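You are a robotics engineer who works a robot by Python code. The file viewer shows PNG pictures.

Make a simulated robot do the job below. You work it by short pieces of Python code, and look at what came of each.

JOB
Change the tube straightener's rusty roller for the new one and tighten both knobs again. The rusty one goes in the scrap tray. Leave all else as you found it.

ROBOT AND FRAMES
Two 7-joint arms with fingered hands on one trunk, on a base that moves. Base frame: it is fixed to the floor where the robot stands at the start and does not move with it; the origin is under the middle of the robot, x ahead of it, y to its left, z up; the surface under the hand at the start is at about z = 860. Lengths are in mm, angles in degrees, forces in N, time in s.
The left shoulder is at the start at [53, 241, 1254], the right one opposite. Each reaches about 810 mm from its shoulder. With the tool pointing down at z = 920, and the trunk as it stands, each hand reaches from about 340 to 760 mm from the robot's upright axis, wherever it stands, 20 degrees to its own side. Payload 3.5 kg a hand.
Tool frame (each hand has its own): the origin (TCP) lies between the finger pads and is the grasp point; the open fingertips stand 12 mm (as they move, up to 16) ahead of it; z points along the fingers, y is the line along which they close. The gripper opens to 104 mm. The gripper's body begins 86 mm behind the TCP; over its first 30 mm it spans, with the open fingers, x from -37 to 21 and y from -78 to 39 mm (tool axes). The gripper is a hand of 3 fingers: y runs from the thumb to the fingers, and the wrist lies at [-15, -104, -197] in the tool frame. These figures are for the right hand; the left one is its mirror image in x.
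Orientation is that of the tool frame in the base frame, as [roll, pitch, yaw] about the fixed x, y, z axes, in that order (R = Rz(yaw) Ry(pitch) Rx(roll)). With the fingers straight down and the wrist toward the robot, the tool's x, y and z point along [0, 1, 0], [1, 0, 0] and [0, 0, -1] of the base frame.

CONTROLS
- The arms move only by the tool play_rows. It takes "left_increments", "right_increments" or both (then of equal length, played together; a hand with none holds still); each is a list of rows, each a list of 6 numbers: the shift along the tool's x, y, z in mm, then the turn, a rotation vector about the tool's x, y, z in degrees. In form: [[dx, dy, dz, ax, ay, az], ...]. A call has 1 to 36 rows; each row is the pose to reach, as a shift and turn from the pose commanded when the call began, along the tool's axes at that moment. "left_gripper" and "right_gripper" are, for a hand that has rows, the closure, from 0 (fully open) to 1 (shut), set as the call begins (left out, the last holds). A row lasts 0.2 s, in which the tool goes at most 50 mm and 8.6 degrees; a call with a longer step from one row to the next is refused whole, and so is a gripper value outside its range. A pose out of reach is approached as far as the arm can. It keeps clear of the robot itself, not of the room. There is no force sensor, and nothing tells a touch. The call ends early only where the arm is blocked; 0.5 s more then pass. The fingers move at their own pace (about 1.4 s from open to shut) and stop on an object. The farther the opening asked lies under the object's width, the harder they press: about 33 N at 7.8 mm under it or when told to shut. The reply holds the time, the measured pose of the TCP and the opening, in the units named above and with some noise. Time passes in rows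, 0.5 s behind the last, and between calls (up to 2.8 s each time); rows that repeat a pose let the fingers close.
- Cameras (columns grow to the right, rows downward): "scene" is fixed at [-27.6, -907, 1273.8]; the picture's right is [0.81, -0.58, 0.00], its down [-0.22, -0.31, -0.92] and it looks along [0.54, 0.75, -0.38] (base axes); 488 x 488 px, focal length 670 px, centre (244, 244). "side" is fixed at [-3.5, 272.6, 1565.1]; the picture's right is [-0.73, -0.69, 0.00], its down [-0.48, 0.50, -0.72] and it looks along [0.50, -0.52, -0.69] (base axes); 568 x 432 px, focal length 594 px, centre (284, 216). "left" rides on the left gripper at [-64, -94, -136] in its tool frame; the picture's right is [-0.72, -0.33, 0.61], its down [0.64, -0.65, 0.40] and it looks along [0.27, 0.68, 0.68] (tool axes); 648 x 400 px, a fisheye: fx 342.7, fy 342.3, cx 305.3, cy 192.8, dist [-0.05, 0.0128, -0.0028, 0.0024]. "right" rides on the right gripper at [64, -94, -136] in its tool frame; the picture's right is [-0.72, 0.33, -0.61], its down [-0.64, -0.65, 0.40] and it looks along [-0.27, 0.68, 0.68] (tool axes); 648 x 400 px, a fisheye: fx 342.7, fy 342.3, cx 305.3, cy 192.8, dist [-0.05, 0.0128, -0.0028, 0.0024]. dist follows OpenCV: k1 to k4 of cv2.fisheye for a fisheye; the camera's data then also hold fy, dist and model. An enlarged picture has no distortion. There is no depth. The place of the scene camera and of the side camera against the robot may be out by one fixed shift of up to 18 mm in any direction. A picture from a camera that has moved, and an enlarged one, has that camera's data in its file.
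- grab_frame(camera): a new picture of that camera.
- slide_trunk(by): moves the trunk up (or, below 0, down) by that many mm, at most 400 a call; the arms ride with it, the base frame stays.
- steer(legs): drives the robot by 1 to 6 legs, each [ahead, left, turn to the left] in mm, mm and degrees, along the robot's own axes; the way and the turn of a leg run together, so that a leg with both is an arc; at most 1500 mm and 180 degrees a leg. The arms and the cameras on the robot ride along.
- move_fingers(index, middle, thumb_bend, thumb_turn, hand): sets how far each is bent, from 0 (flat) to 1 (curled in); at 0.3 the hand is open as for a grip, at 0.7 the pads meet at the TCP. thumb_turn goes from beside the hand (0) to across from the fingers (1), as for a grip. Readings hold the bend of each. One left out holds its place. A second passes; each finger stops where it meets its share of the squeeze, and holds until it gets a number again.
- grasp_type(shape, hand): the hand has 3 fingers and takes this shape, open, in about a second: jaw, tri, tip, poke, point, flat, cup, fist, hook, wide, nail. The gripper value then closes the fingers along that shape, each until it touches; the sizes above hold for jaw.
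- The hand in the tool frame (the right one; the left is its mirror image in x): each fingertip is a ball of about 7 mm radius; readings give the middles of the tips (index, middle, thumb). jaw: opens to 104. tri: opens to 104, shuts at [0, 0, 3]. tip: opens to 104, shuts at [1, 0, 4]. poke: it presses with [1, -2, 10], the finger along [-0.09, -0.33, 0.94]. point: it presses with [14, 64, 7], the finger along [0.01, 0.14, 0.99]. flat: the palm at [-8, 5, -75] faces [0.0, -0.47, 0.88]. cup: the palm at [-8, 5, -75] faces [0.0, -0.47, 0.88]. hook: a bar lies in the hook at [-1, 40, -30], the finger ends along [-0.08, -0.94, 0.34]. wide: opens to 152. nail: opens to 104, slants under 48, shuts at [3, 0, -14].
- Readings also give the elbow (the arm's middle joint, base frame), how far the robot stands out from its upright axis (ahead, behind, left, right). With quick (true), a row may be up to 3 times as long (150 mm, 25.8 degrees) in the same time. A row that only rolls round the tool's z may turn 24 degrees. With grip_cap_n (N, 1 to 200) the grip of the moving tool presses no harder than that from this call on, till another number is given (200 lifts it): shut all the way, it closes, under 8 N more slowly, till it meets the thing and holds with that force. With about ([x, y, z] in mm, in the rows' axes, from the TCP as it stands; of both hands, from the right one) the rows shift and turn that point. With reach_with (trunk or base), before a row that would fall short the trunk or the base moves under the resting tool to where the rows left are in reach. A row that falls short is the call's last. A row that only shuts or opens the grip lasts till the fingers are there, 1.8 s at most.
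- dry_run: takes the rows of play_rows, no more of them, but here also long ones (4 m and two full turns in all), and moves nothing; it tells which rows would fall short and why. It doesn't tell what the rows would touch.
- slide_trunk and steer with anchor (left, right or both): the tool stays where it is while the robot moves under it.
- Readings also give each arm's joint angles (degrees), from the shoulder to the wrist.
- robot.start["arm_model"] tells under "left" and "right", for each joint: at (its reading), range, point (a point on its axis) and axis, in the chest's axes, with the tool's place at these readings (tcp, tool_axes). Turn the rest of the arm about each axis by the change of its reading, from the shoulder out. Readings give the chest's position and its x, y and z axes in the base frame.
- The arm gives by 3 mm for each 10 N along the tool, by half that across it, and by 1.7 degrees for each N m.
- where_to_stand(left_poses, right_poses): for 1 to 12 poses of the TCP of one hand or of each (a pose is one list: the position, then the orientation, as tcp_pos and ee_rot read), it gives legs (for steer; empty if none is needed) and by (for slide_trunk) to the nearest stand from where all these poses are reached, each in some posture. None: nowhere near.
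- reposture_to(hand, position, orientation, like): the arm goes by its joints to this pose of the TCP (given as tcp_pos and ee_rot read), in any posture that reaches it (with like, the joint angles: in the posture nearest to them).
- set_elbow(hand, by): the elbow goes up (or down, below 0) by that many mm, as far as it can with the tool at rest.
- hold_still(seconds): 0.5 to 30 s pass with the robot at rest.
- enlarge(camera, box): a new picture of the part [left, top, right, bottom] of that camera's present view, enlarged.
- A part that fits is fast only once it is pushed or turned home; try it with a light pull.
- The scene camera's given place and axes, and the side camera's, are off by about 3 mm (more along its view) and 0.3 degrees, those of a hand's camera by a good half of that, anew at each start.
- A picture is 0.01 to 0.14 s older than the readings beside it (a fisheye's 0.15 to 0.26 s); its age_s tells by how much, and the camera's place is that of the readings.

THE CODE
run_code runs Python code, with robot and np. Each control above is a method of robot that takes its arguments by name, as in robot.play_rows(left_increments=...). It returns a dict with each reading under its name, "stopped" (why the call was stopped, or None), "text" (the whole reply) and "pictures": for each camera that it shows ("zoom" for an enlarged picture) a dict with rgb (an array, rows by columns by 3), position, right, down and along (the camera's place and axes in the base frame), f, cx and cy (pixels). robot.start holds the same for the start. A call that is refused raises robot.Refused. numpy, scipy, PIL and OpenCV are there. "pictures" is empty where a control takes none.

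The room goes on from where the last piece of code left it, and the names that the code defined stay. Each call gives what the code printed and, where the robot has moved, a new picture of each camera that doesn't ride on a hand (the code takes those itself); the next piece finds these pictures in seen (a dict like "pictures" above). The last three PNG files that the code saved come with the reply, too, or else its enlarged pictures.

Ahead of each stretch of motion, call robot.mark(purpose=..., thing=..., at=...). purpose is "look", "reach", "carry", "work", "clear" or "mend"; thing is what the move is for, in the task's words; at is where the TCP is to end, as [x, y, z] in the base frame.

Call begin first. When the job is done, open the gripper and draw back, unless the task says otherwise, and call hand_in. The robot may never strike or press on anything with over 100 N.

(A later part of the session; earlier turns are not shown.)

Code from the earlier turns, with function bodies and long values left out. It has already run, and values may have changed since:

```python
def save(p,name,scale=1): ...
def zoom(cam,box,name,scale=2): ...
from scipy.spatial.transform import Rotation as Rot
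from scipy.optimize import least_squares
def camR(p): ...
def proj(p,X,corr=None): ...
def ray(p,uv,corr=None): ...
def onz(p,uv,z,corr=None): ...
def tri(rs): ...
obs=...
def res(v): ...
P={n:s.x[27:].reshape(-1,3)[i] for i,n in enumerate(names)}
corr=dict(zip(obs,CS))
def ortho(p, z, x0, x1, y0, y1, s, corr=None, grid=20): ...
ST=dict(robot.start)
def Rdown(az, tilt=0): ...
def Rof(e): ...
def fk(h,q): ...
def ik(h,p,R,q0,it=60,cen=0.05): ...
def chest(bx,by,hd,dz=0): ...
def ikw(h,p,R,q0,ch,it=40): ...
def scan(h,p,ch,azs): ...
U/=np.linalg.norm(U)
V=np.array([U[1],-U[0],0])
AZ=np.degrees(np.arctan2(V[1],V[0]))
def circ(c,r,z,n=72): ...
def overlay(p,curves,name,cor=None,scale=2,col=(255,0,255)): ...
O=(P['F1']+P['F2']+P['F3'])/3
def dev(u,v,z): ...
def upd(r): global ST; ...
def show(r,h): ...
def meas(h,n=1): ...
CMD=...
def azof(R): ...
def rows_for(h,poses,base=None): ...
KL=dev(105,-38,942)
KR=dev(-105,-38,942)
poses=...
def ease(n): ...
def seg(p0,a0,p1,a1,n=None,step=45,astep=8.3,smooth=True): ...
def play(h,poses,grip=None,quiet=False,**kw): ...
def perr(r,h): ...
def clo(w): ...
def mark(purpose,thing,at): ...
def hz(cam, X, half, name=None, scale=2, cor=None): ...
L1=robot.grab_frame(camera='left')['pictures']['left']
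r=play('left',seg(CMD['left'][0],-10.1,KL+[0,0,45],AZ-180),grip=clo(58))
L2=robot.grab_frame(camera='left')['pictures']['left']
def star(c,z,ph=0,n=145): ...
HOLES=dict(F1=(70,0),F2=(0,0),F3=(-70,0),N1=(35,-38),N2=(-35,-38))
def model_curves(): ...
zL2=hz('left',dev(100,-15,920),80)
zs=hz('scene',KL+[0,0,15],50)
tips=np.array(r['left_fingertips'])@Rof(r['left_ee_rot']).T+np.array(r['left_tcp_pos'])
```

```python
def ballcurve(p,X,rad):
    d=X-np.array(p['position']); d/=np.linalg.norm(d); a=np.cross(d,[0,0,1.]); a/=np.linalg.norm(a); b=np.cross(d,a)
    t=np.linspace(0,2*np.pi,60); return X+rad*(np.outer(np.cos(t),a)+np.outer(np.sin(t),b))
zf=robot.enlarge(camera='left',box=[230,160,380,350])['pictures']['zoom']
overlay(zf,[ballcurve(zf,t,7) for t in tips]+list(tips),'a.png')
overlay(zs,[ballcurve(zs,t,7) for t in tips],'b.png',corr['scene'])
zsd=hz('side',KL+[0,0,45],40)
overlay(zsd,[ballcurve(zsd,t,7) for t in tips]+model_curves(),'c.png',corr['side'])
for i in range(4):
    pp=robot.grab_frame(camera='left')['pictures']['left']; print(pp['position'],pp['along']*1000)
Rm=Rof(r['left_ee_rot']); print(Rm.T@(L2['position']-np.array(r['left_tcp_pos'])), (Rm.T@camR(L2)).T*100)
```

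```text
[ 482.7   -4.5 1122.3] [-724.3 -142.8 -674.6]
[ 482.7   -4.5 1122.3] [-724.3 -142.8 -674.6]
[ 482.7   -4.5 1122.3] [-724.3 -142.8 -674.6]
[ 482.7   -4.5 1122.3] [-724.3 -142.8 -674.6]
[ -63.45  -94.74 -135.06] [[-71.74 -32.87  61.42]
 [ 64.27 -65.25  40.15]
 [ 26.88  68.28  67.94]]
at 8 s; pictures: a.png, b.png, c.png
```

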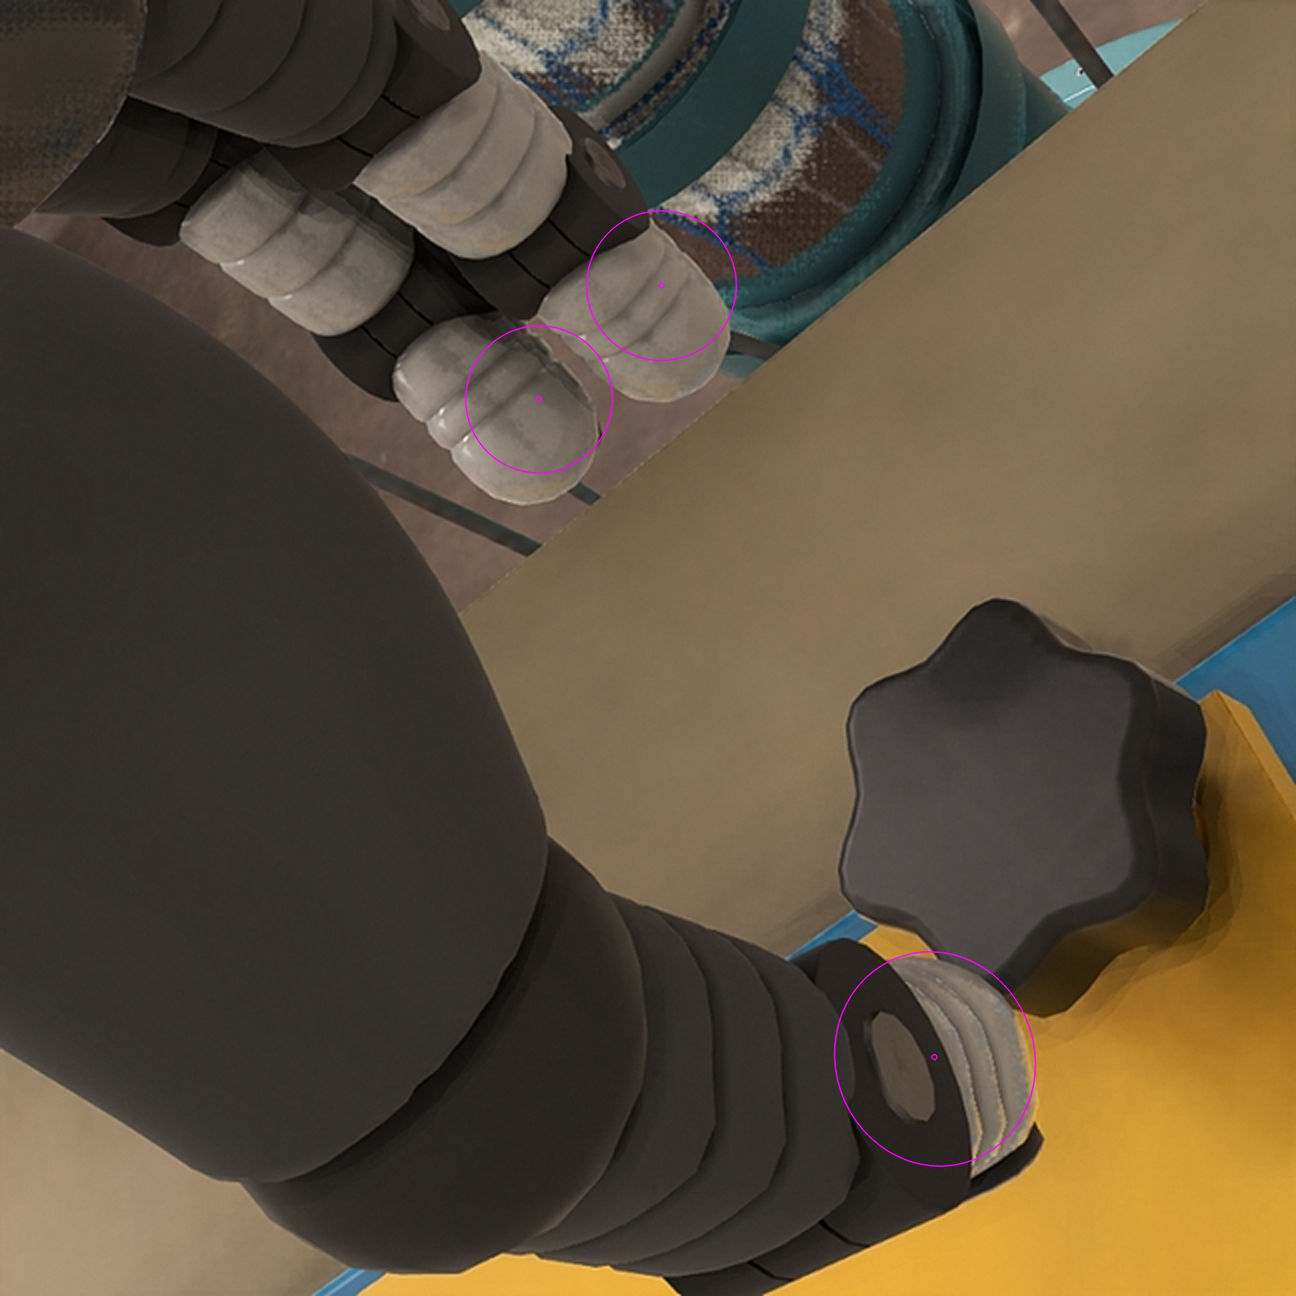

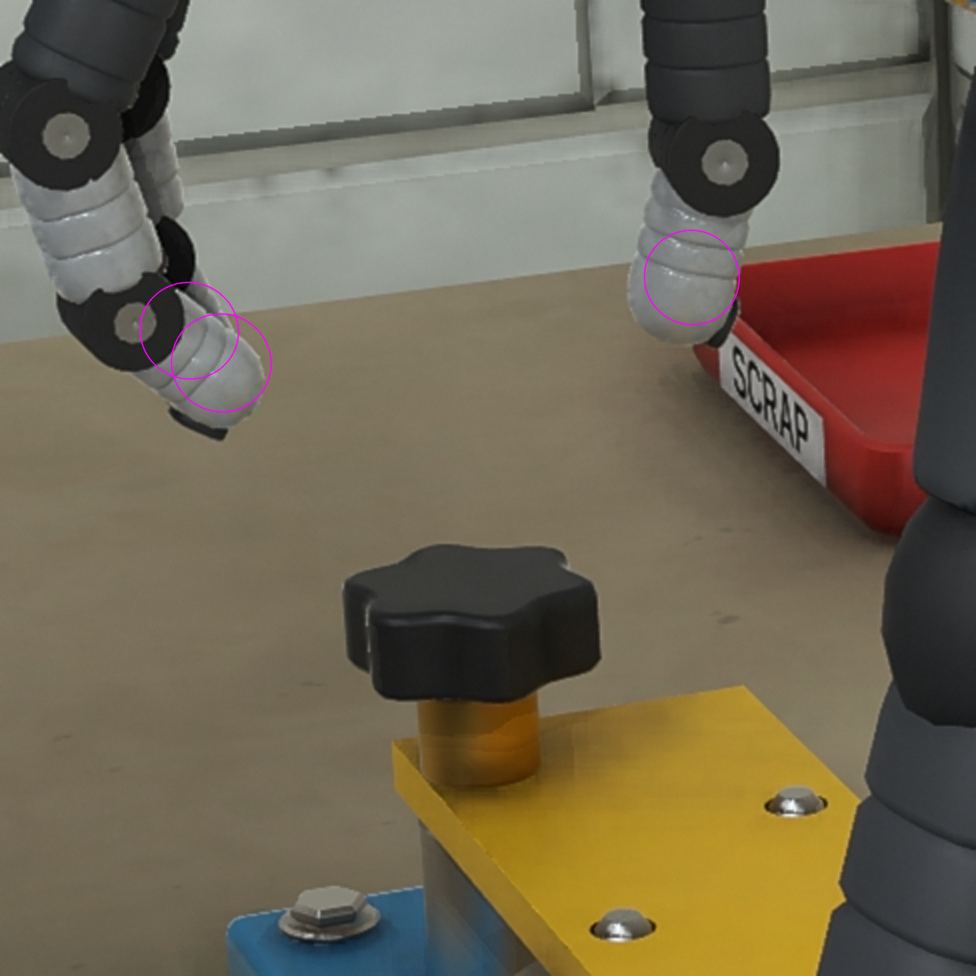

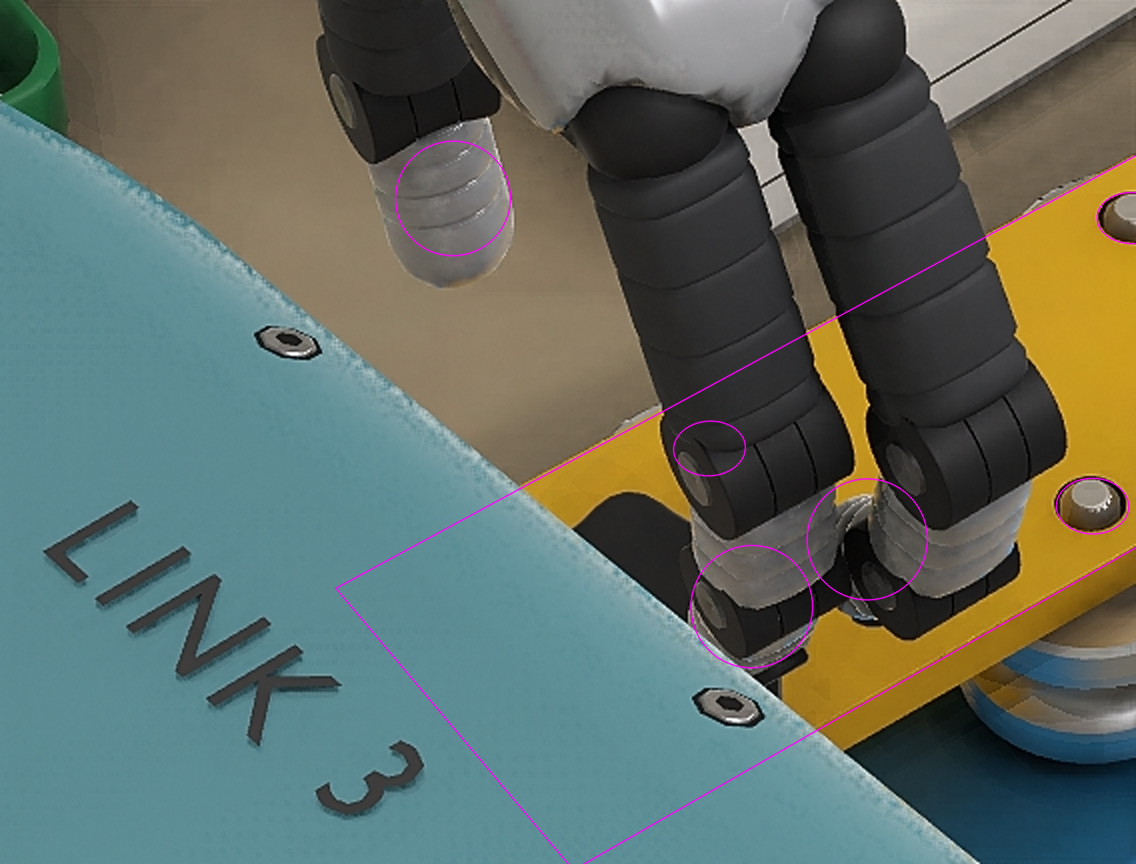

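```python
overlay(L1,model_curves()+[star(KL,942.4)],'a.png')
R1=robot.grab_frame(camera='right')['pictures']['right']
overlay(R1,model_curves()+[star(KR,942.4)],'b.png')
zR1=hz('right',dev(-30,-15,912),70)
overlay(zR1,model_curves()+[star(KR,942.4),star(KL,942.4)],'c.png')
```

```text
at 8 s; pictures: a.png, b.png, c.png
```

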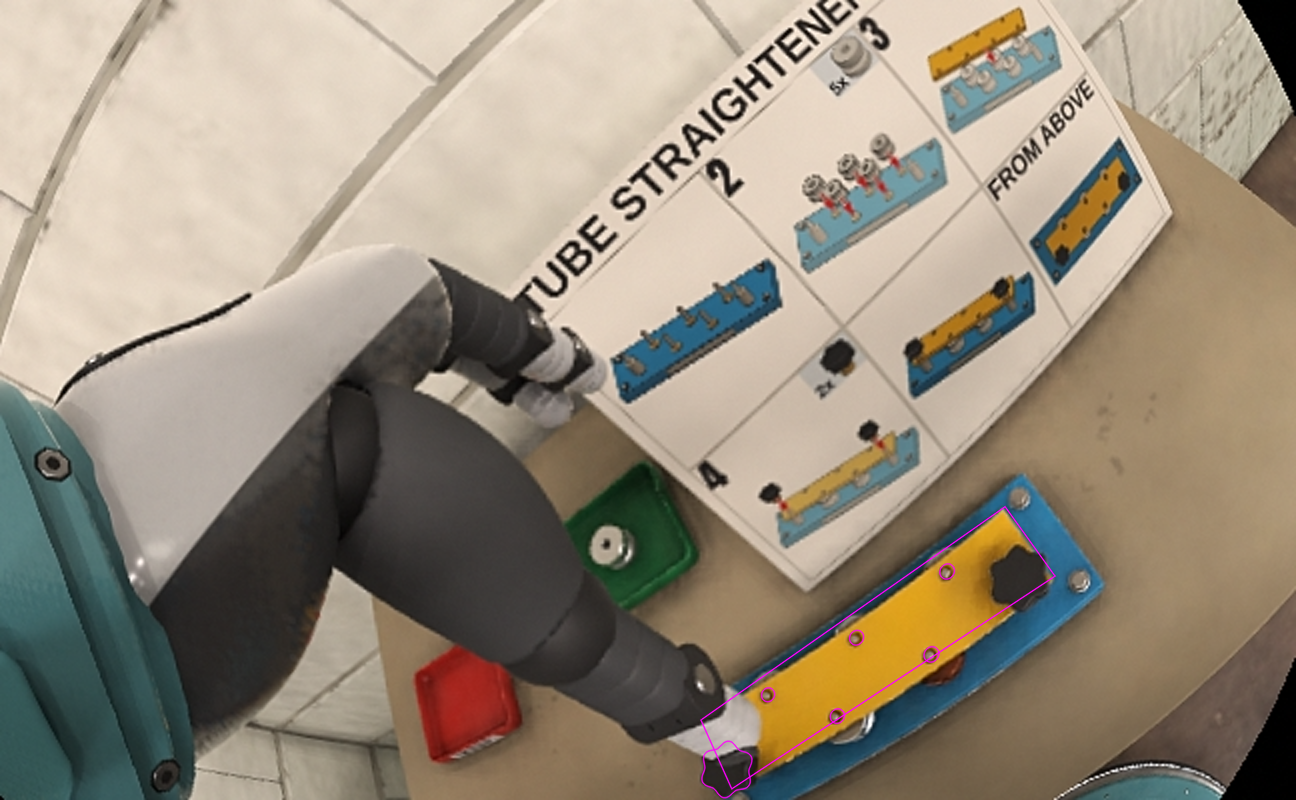

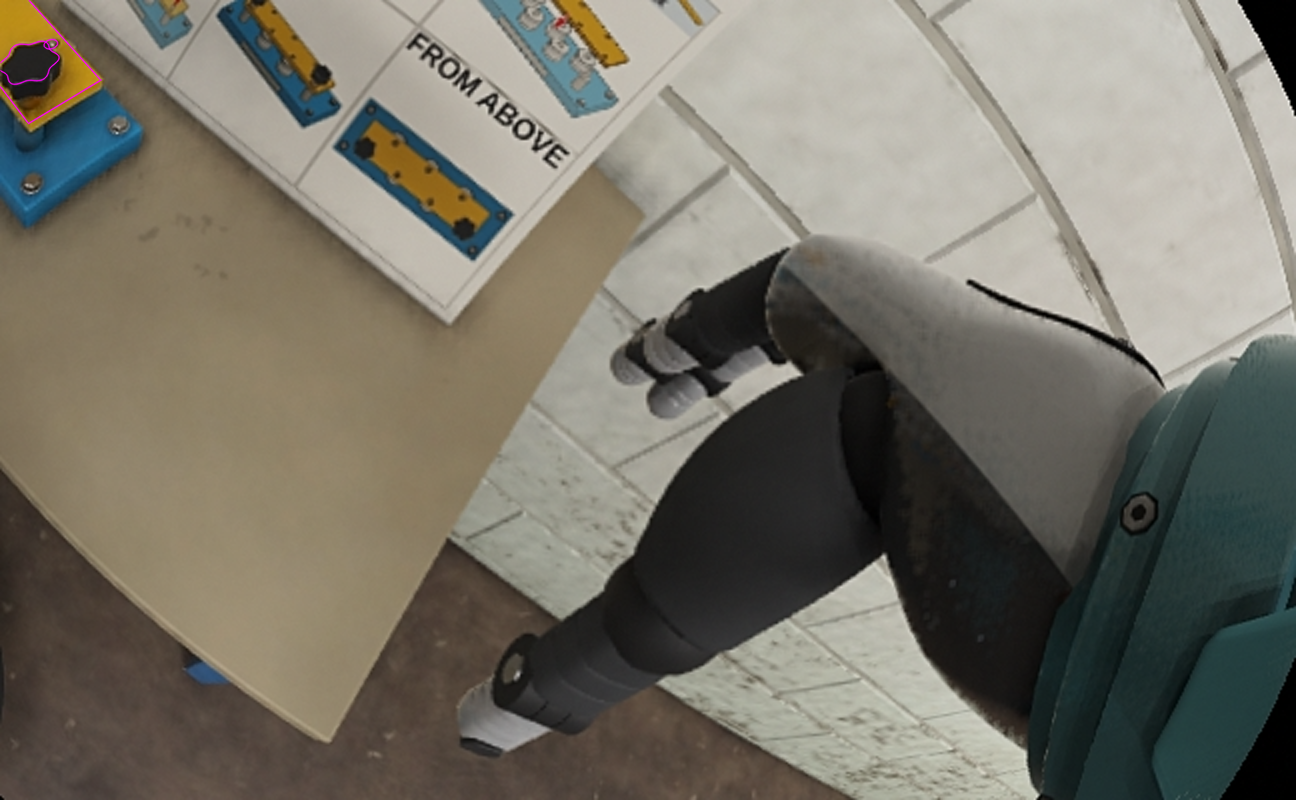

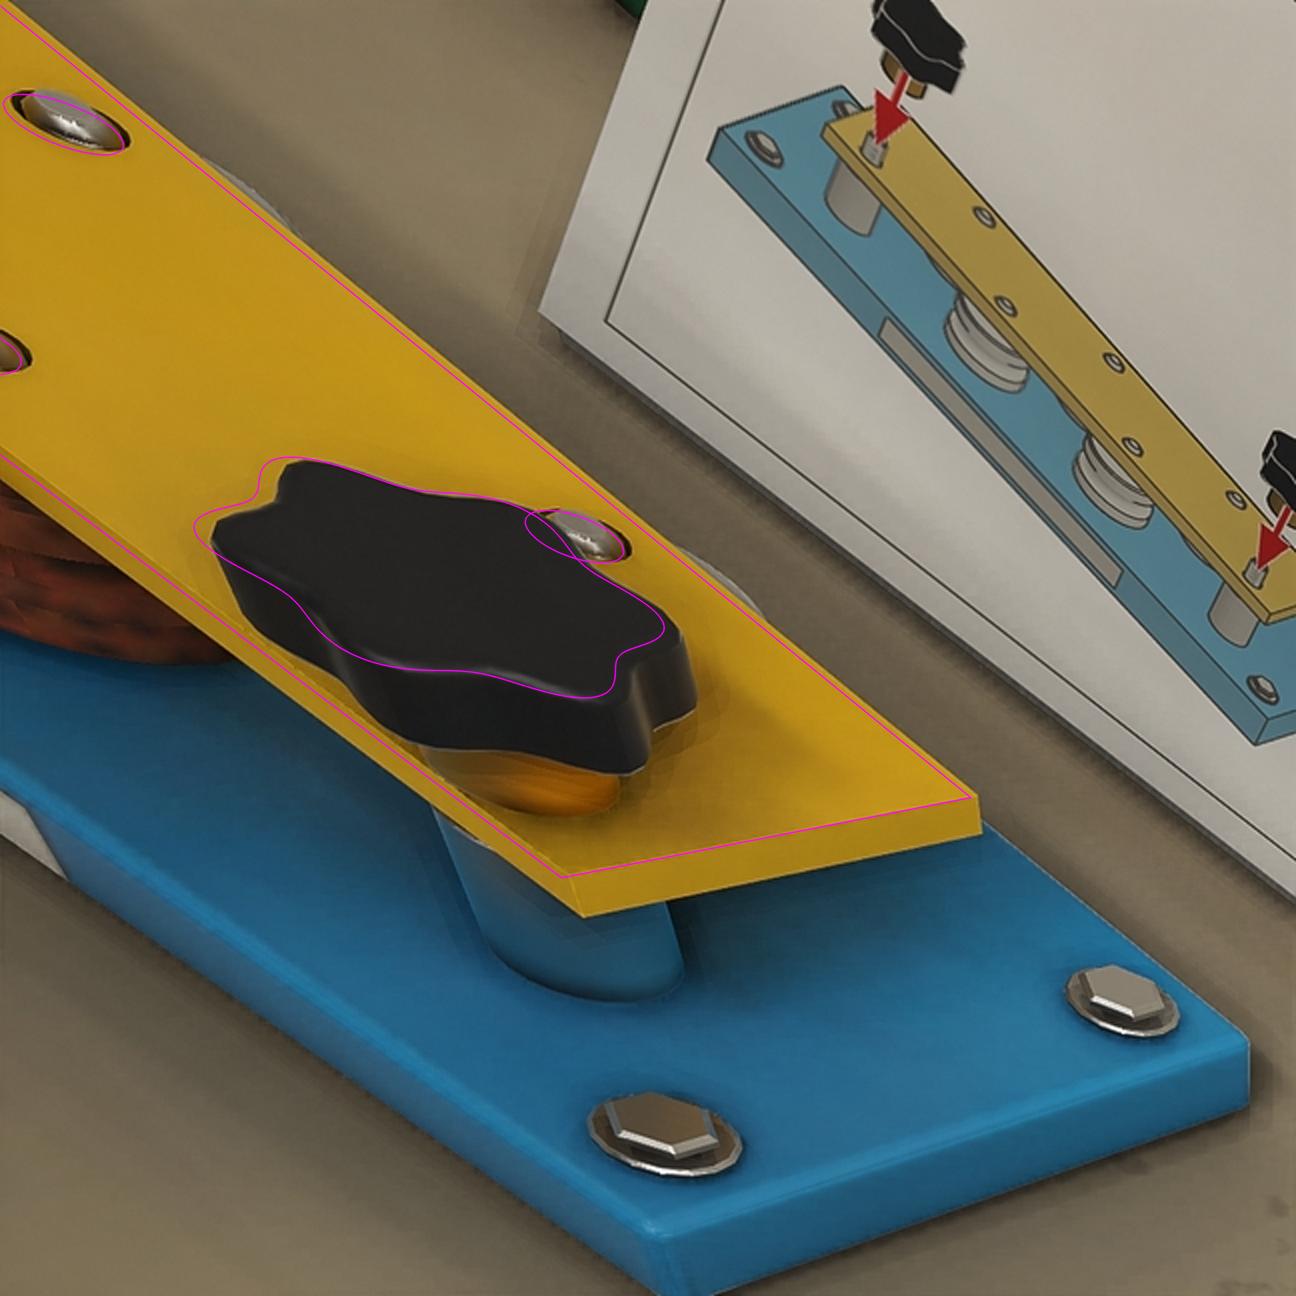

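```python
MT={'left':(np.array([-63.5,-94.5,-135.5]),np.array([[-.7174,-.3287,.6142],[.6427,-.6525,.4015],[.2688,.6828,.6794]]).T)}
Mx=np.diag([-1,1,1.]); MT['right']=(Mx@MT['left'][0],Mx@MT['left'][1]@np.diag([-1,1,1.]))
def toolpose(p,h):
    Rt=camR(p)@MT[h][1].T; return np.array(p['position'])-Rt@MT[h][0],Rt
def handcorr(p,h,m,noise=None):
    tp,Rt=toolpose(p,h); c=np.r_[Rt@m[:3],Rt@m[3:]]
    if noise is not None:
        c=c+np.r_[noise[:3]+np.cross(np.radians(noise[3:]),np.array(p['position'])-tp),noise[3:]]
    return c
def mpts(d):
    x,y,z,yaw,sp,row,hl,e1,e2,bu,bv1,bv2,bz,kz=d
    a=np.radians(yaw); v=np.array([np.cos(a),np.sin(a),0]); u=np.array([-v[1],v[0],0]); o=np.array([x,y,z]); Z=np.array([0,0,1.])
    L=dict(F1=(sp,0,0),F2=(0,0,0),F3=(-sp,0,0),N1=(sp/2,row,0),N2=(-sp/2,row,0),cFL=(hl,e1,0),cFR=(-hl,e1,0),cNL=(hl,e2,0),cNR=(-hl,e2,0),
           bFL=(bu,bv1,bz),bFR=(-bu,bv1,bz),bNL=(bu,bv2,bz),bNR=(-bu,bv2,bz),KL=(1.5*sp,row,kz),KR=(-1.5*sp,row,kz))
    return {k:o+t[0]*u+t[1]*v+t[2]*Z for k,t in L.items()}
VIEWS=[(k,p,o) for k,(p,o) in obs.items()]
VIEWS.append(('left',zL2,dict(F1=(396,843.5),cNL=(576,193),cFL=(867,684),bNL=(749,131),bFL=(1151,716),KL=(366,288))))
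VIEWS.append(('right',zR1,dict(F2=(70,121),cFR=(977,795),cNR=(570,877),bNR=(661,1118),bFR=(1122,986),KR=(440,578))))
VIEWS.append(('left',L1,dict(F1=(766,696),F2=(855,639),F3=(946,573),N1=(836,717),N2=(930,656),bFR=(1019,498),bNR=(1079,581),cFR=(1005,510))))
d0=np.array([O[0],O[1],912.9,AZ,70,-38,122.5,9,-47,137.5,17,-55,-31,29.4])
def bundle(VIEWS,pn=(0.5,0.1),verbose=True):
    nh=[i for i,v in enumerate(VIEWS) if v[0] in('left','right')]
    def unpack(v): return v[:14],v[14:17],dict(scene=v[17:23],side=v[23:29],left=v[29:35],right=v[35:41]),v[41:].reshape(-1,6)
    def res(v):
        d,sh,m,nz=unpack(v); X=mpts(d); r=[sh/10]
        for k in m: 
            s=(2.5,.25) if k in('scene','side') else (1.4,.14)
            r+=[m[k][:3]/s[0],m[k][3:]/s[1]]
        r+=[(nz[:,:3]/pn[0]).ravel(),(nz[:,3:]/pn[1]).ravel()]
        for i,(k,p,o) in enumerate(VIEWS):
            c=handcorr(p,k,m[k],nz[nh.index(i)]) if i in nh else m[k]+np.r_[sh,0,0,0]
            ns=list(o); uv=proj(p,np.array([X[n] for n in ns]),c)
            w=np.array([2.5 if n[0]=='K' else 0.8 for n in ns])[:,None]
            r.append(((uv-np.array([o[n] for n in ns])/2)/w).ravel())
        return np.concatenate(r)
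    s=least_squares(res,np.r_[d0,np.zeros(27+6*len(nh))])
    d,sh,m,nz=unpack(s.x); sd=np.sqrt(np.diag(np.linalg.inv(s.jac.T@s.jac)))
    if verbose: print('cost',s.cost,len(s.fun),'\n',d,'\n sd',sd[:4],'\n',sh,m,'\n',nz,'\n mount sd',sd[29:41])
    return d,sh,m,nz
D,SH,MM,NZ=bundle(VIEWS)
print(mpts(D)['KL'],mpts(D)['KR'],KL,KR)
```

```text
cost 56.94300471044066 193 
 [ 396.29 -162.74  913.09  -10.59   70.1   -37.78  122.24    9.12  -46.35  137.17   17.5   -54.88  -30.57   29.5 ] 
 sd [0.44 0.44 1.29 0.09] 
 [ 2.95  9.71 -5.2 ] {'scene': array([ 0.7 ,  1.11, -1.03,  0.1 ,  0.06, -0.42]), 'side': array([-0.52, -0.51,  0.7 , -0.01, -0.  , -0.31]), 'left': array([-1.94,  0.38, -0.82, -0.02, -0.12, -0.27]), 'right': array([ 0.51, -0.03,  0.72,  0.11, -0.05,  0.11])} 
 [[-0.07 -0.04  0.13 -0.04  0.03 -0.09]
 [ 0.01  0.16 -0.16 -0.07 -0.01 -0.04]
 [ 0.    0.09 -0.05 -0.03  0.02  0.26]
 [-0.03 -0.1   0.07  0.04  0.05 -0.02]
 [ 0.08 -0.14  0.02 -0.03 -0.02 -0.01]] 
 mount sd [0.7  0.7  1.09 0.11 0.11 0.1  0.92 0.9  1.09 0.11 0.1  0.1 ]
[378.47 -52.45 942.59] [ 339.83 -259.16  942.59] [377.86 -51.23 942.  ] [ 339.99 -257.78  942.  ]
at 8 s; pictures: none, as the robot has not moved
```

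```python
def setdev(D):
    global O,U,V,AZ,KL,KR
    AZ=D[3]; a=np.radians(AZ); V=np.array([np.cos(a),np.sin(a),0]); U=np.array([-V[1],V[0],0]); O=np.array([D[0],D[1],0])
    X=mpts(D); KL=X['KL']; KR=X['KR']
setdev(D)
CL=corr.copy(); corr['scene']=MM['scene']+np.r_[SH,0,0,0]; corr['side']=MM['side']+np.r_[SH,0,0,0]
OFF={'left':np.array([1.5,-1,0]),'right':np.array([-1.5,-1,0])}
def tcp_for(h,c,az,z): 
    p=np.array([c[0],c[1],z])-Rdown(az)@OFF[h]; return p
aL=AZ-180
bias=np.array([-0.5,1.0,0.7])
pg=tcp_for('left',KL,aL,938.7)-bias
mark('reach','left knob',pg)
r=play('left',seg(CMD['left'][0],azof(CMD['left'][1])-360,pg,aL,n=5))
r=play('left',[CMD['left']],grip=clo(18))
print(r['left_fingertips'],r['left_bend'])
def hcor(p,h): return handcorr(p,h,MM[h])
za=hz('left',KL,60); overlay(za,[star(KL,942.4)],'a.png',hcor(za,'left'))
zs=hz('scene',KL+[0,0,0],40,'b.png')
```

```text
t 9.0 stop None left [376.1 -53.7 939.6] az 169.4 err [-2.16 -1.91  1.6 ] [-0.04  0.31 -0.01] w 57.8 q [  83   10  -93   57  110 -105 -132]
t 10.6 stop None left [377.6 -52.9 938.1] az 169.5 err [-0.66 -1.11  0.1 ] [-0.14  0.33  0.09] w 21.4 q [  83   10  -93   56  110 -105 -132]
[[-10.8, 17.6, 4.4], [11.5, 18.5, 2.7], [3.8, -22.0, 2.7]] [0.61, 0.62, 0.58, 1.0]
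at 11 s; pictures: scene, side, a.png, b.png
```

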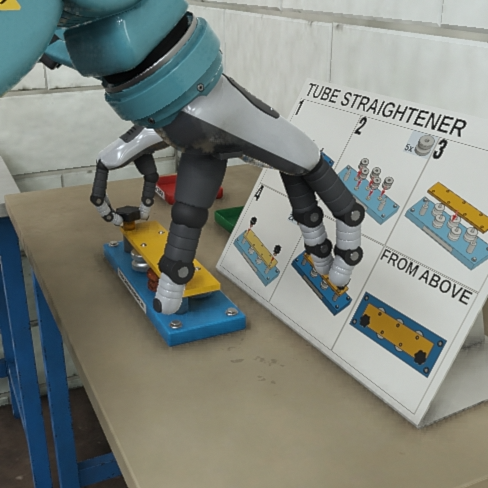

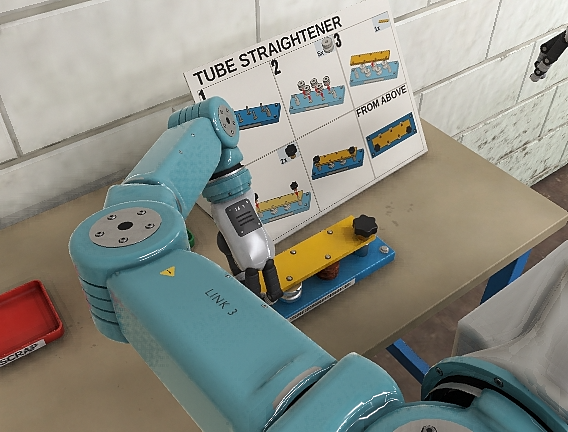

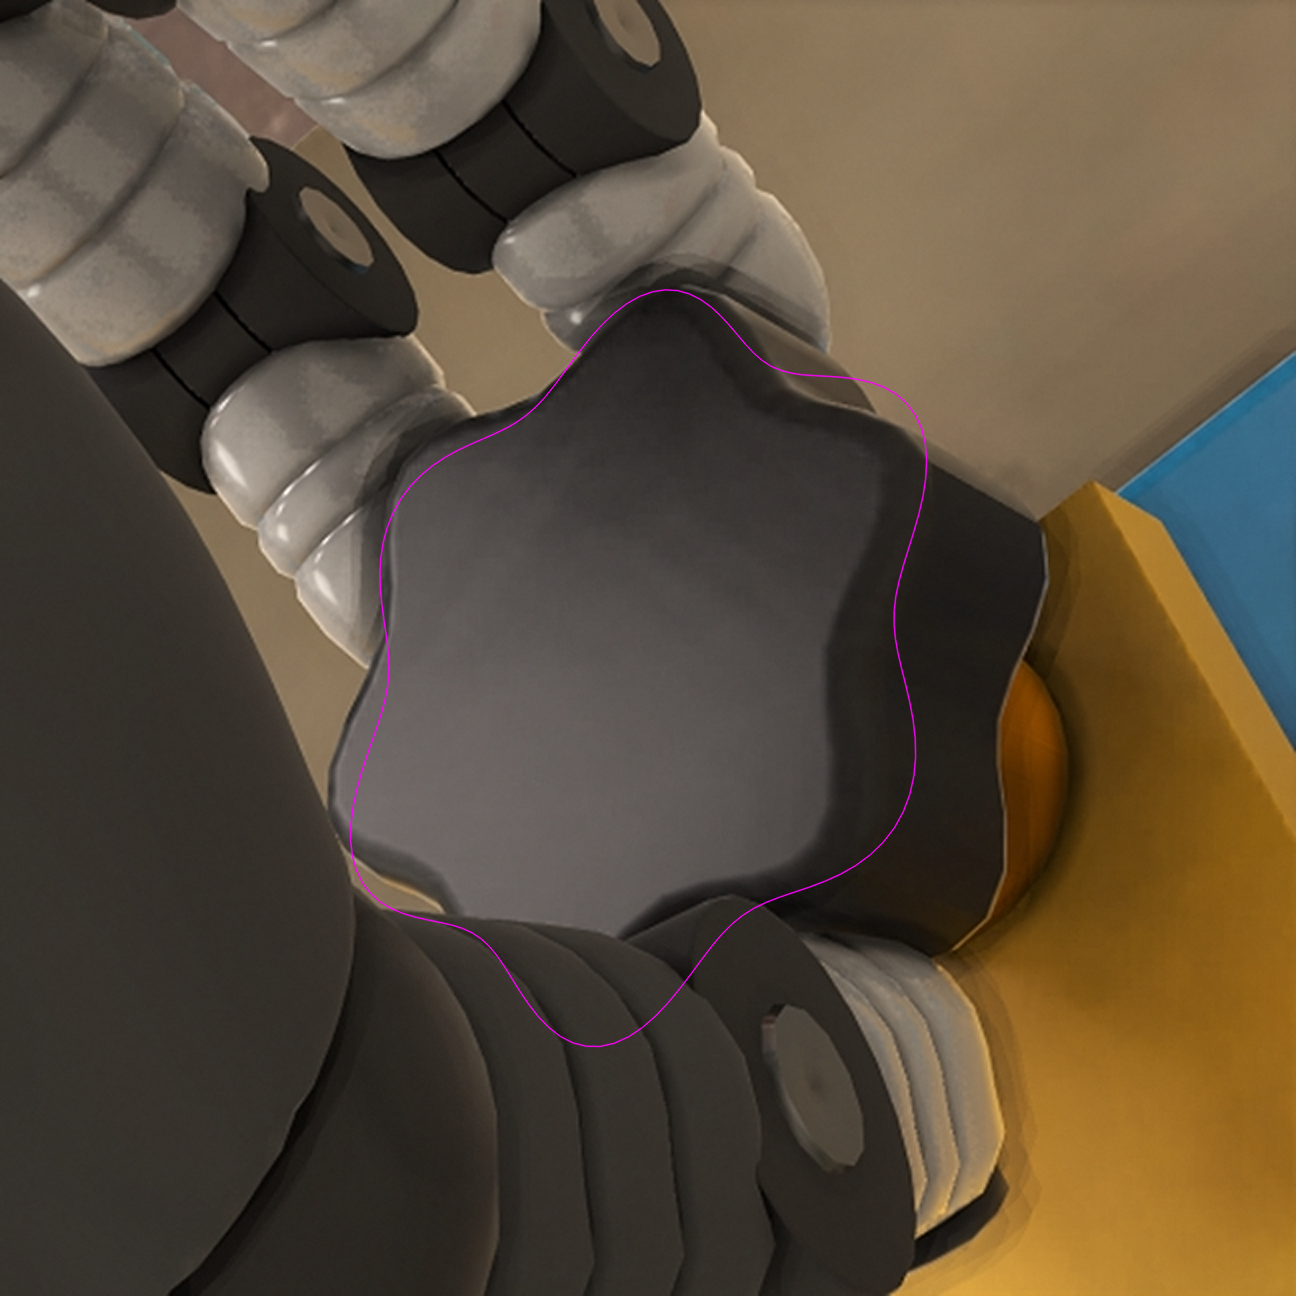

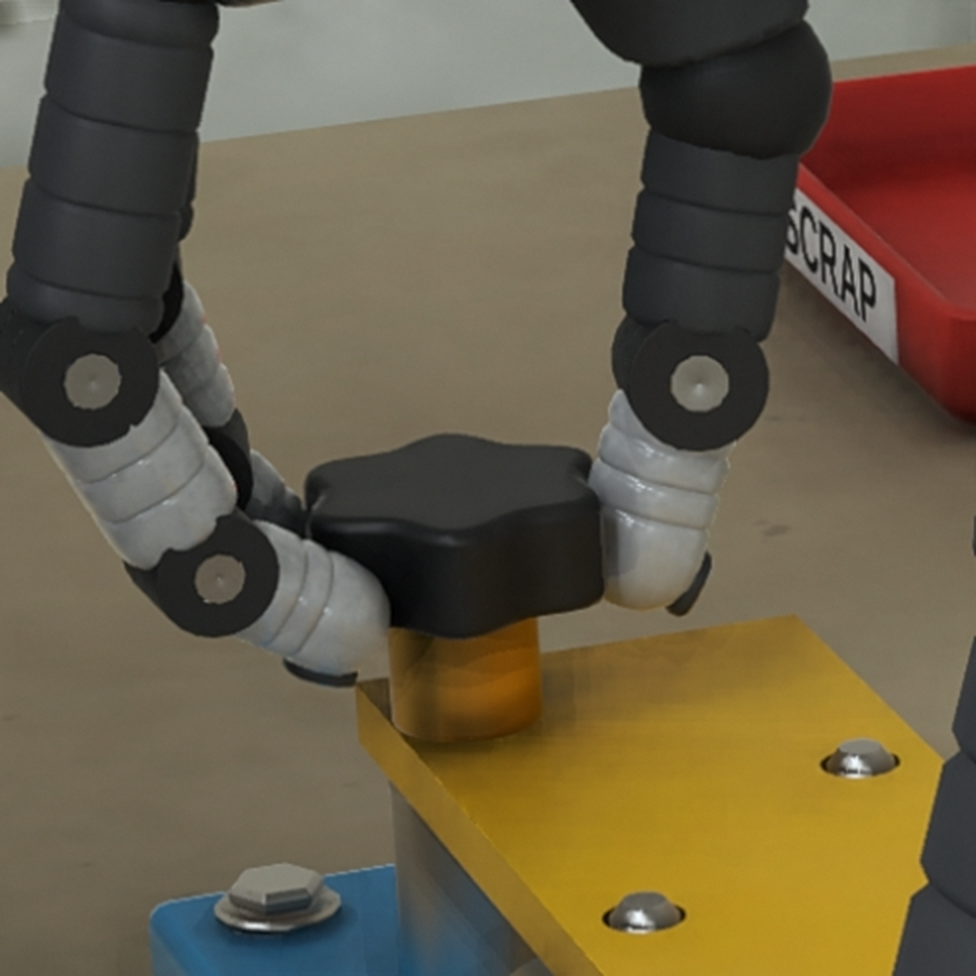

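```python
def roll(h,daz,dz=0,about=None,grip=None,n=None,pre=0,quiet=False,**kw):
    # turn about the vertical through the tool point 'about'; daz>0 is anticlockwise from above; dz>0 is up
    ab=np.array(about if about is not None else [0,0,0],float)
    if n is None: n=max(2,int(np.ceil(abs(daz)/23.5/0.75)))
    ss=ease(n) if n>2 else np.linspace(0,1,n+1)[1:]
    rows=[[0.,0.,0.,0.,0.,0.]]*pre+[[0.,0.,float(-dz*s),0.,0.,float(-daz*s)] for s in ss]
    args={h+'_increments':rows}
    if grip is not None: args[h+'_gripper']=float(grip)
    if about is not None: args['about']=[float(x) for x in ab]
    r=upd(robot.play_rows(**args,**kw))
    p,R=CMD[h]; R2=R@Rot.from_euler('z',-daz,degrees=True).as_matrix()
    CMD[h]=(p+R@ab-R2@ab+R@np.array([0,0,-dz]),R2)
    if not quiet: rep(r,h)
    return r
def rep(r,h):
    pe,Re=perr(r,h)
    print('t',r['t'],'stop',r['stopped'],h,np.array(r[h+'_tcp_pos']),'az %.1f'%azof(Rof(r[h+'_ee_rot'])),'err',pe,Re,'w',r[h+'_grip_width'],'q',np.round(r[h+'_joint angles']).astype(int),'tips',np.array(r[h+'_fingertips']).ravel())
ABL=[0.7,-0.5,0]
mark('work','left knob',CMD['left'][0])
zs0=zs
r=roll('left',60,dz=0.0,about=ABL,n=5)
za=hz('left',KL,60); overlay(za,[star(KL,942.4)],'a.png',hcor(za,'left'))
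zs=hz('scene',KL+[0,0,0],40,'b.png')
```

```text
t 12.1 stop None left [379.1 -53.4 937.6] az -130.5 err [ 1.33 -0.91 -0.4 ] [-0.14 -0.01  0.09] w 22.9 q [ 79  31 -87  80 114 -72 -79] tips [ -5.3  19.5   4.1  11.7  17.6   3.4   0.1 -23.    3.6]
at 12 s; pictures: scene, side, a.png, b.png
```

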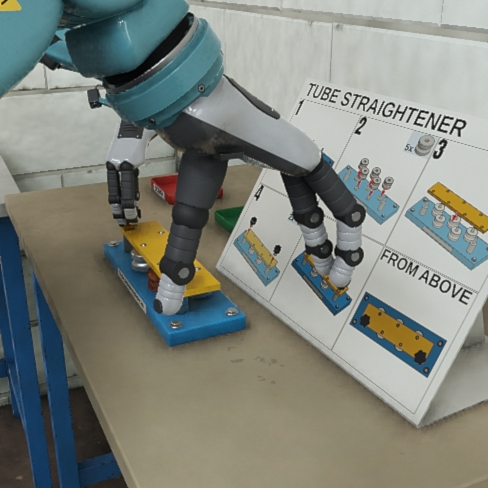

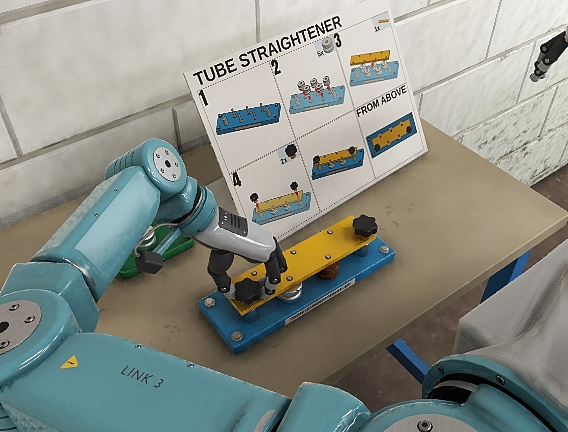

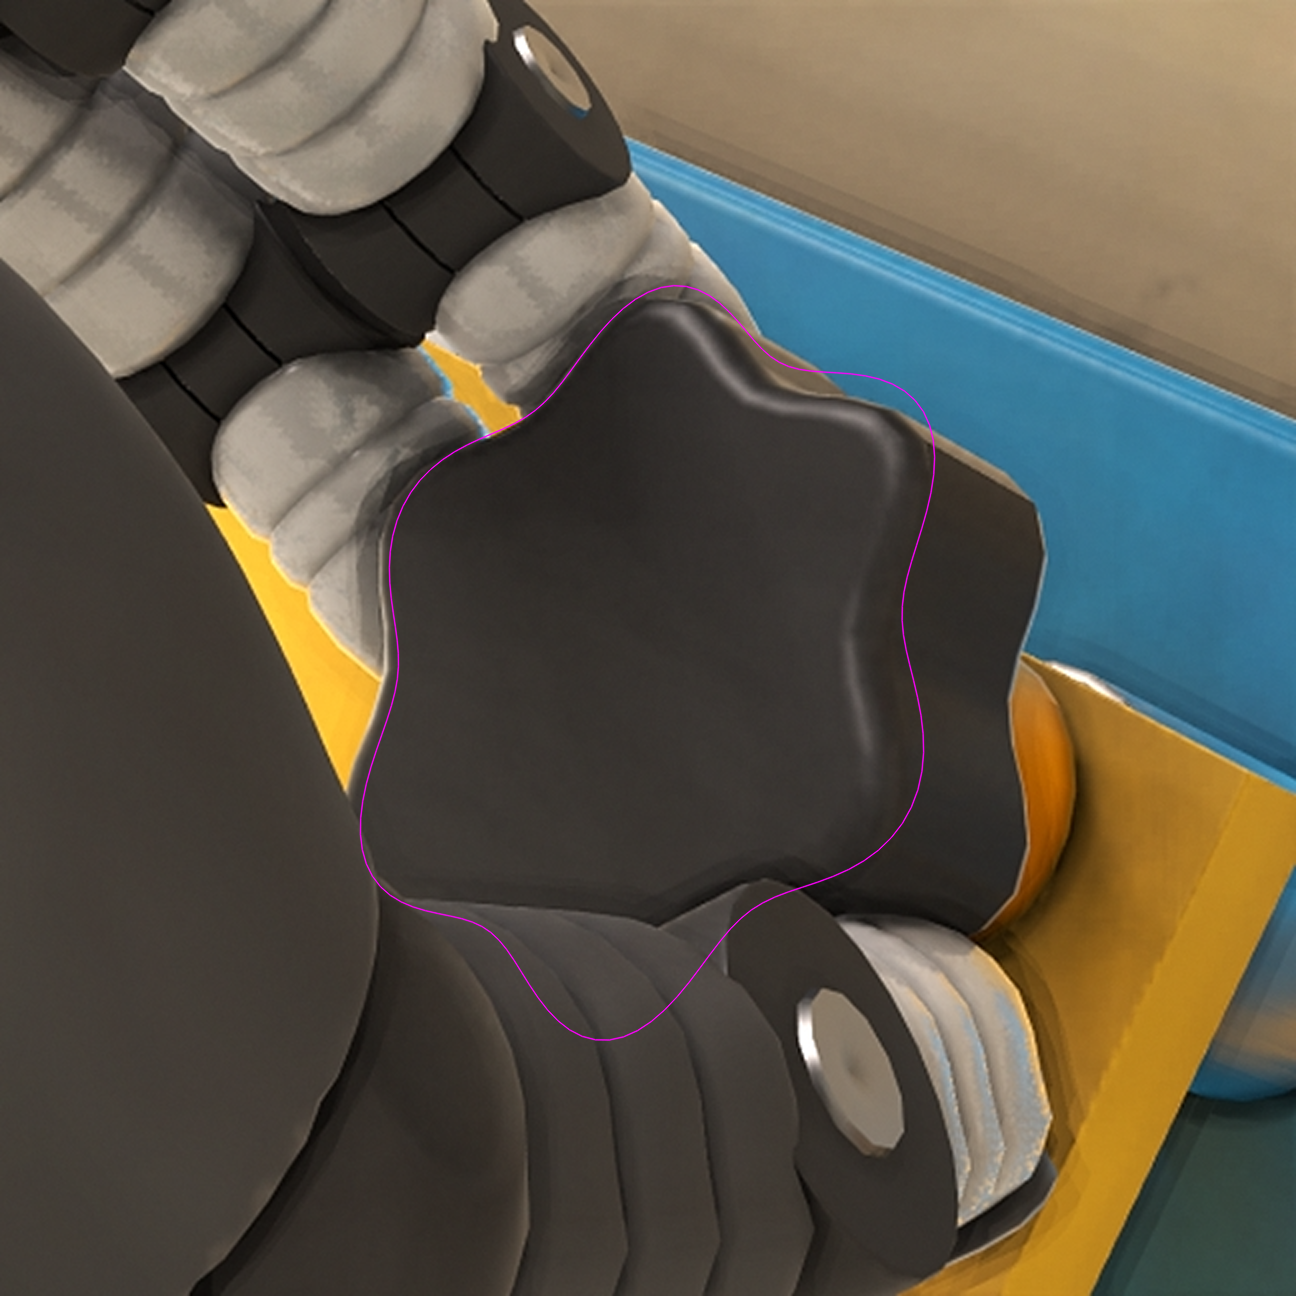

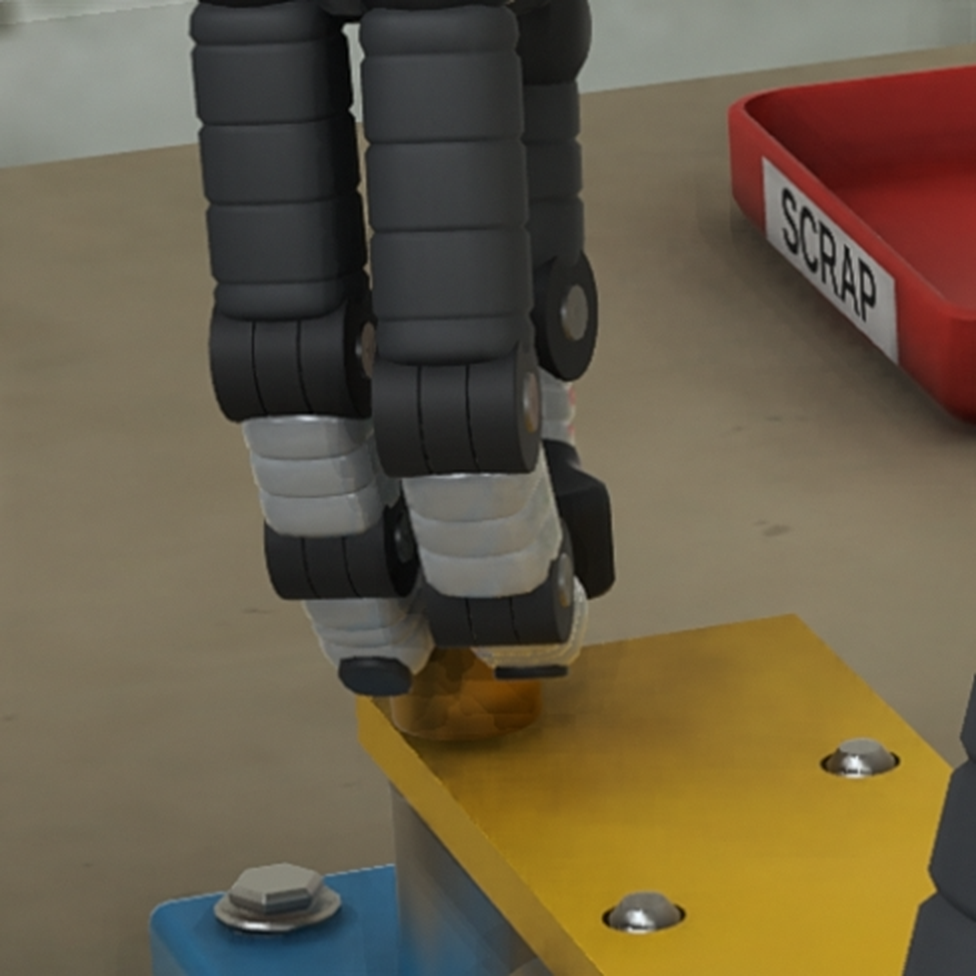

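```python
r=roll('left',180,dz=1.0,about=ABL)
za=hz('left',KL,60); overlay(za,[star(KL,942.4)],'a.png',hcor(za,'left'))
zs=hz('scene',KL+[0,0,0],40,'b.png')
```

```text
t 15.0 stop None left [377.4 -51.1 938.8] az 49.5 err [-2.08  1.54 -0.2 ] [0.34 0.24 0.09] w 22.8 q [  79   15  -94  100   51 -116  142] tips [ -5.9  21.1   4.2  10.6  18.    4.3  -1.1 -22.5   3.1]
at 15 s; pictures: scene, side, a.png, b.png
```

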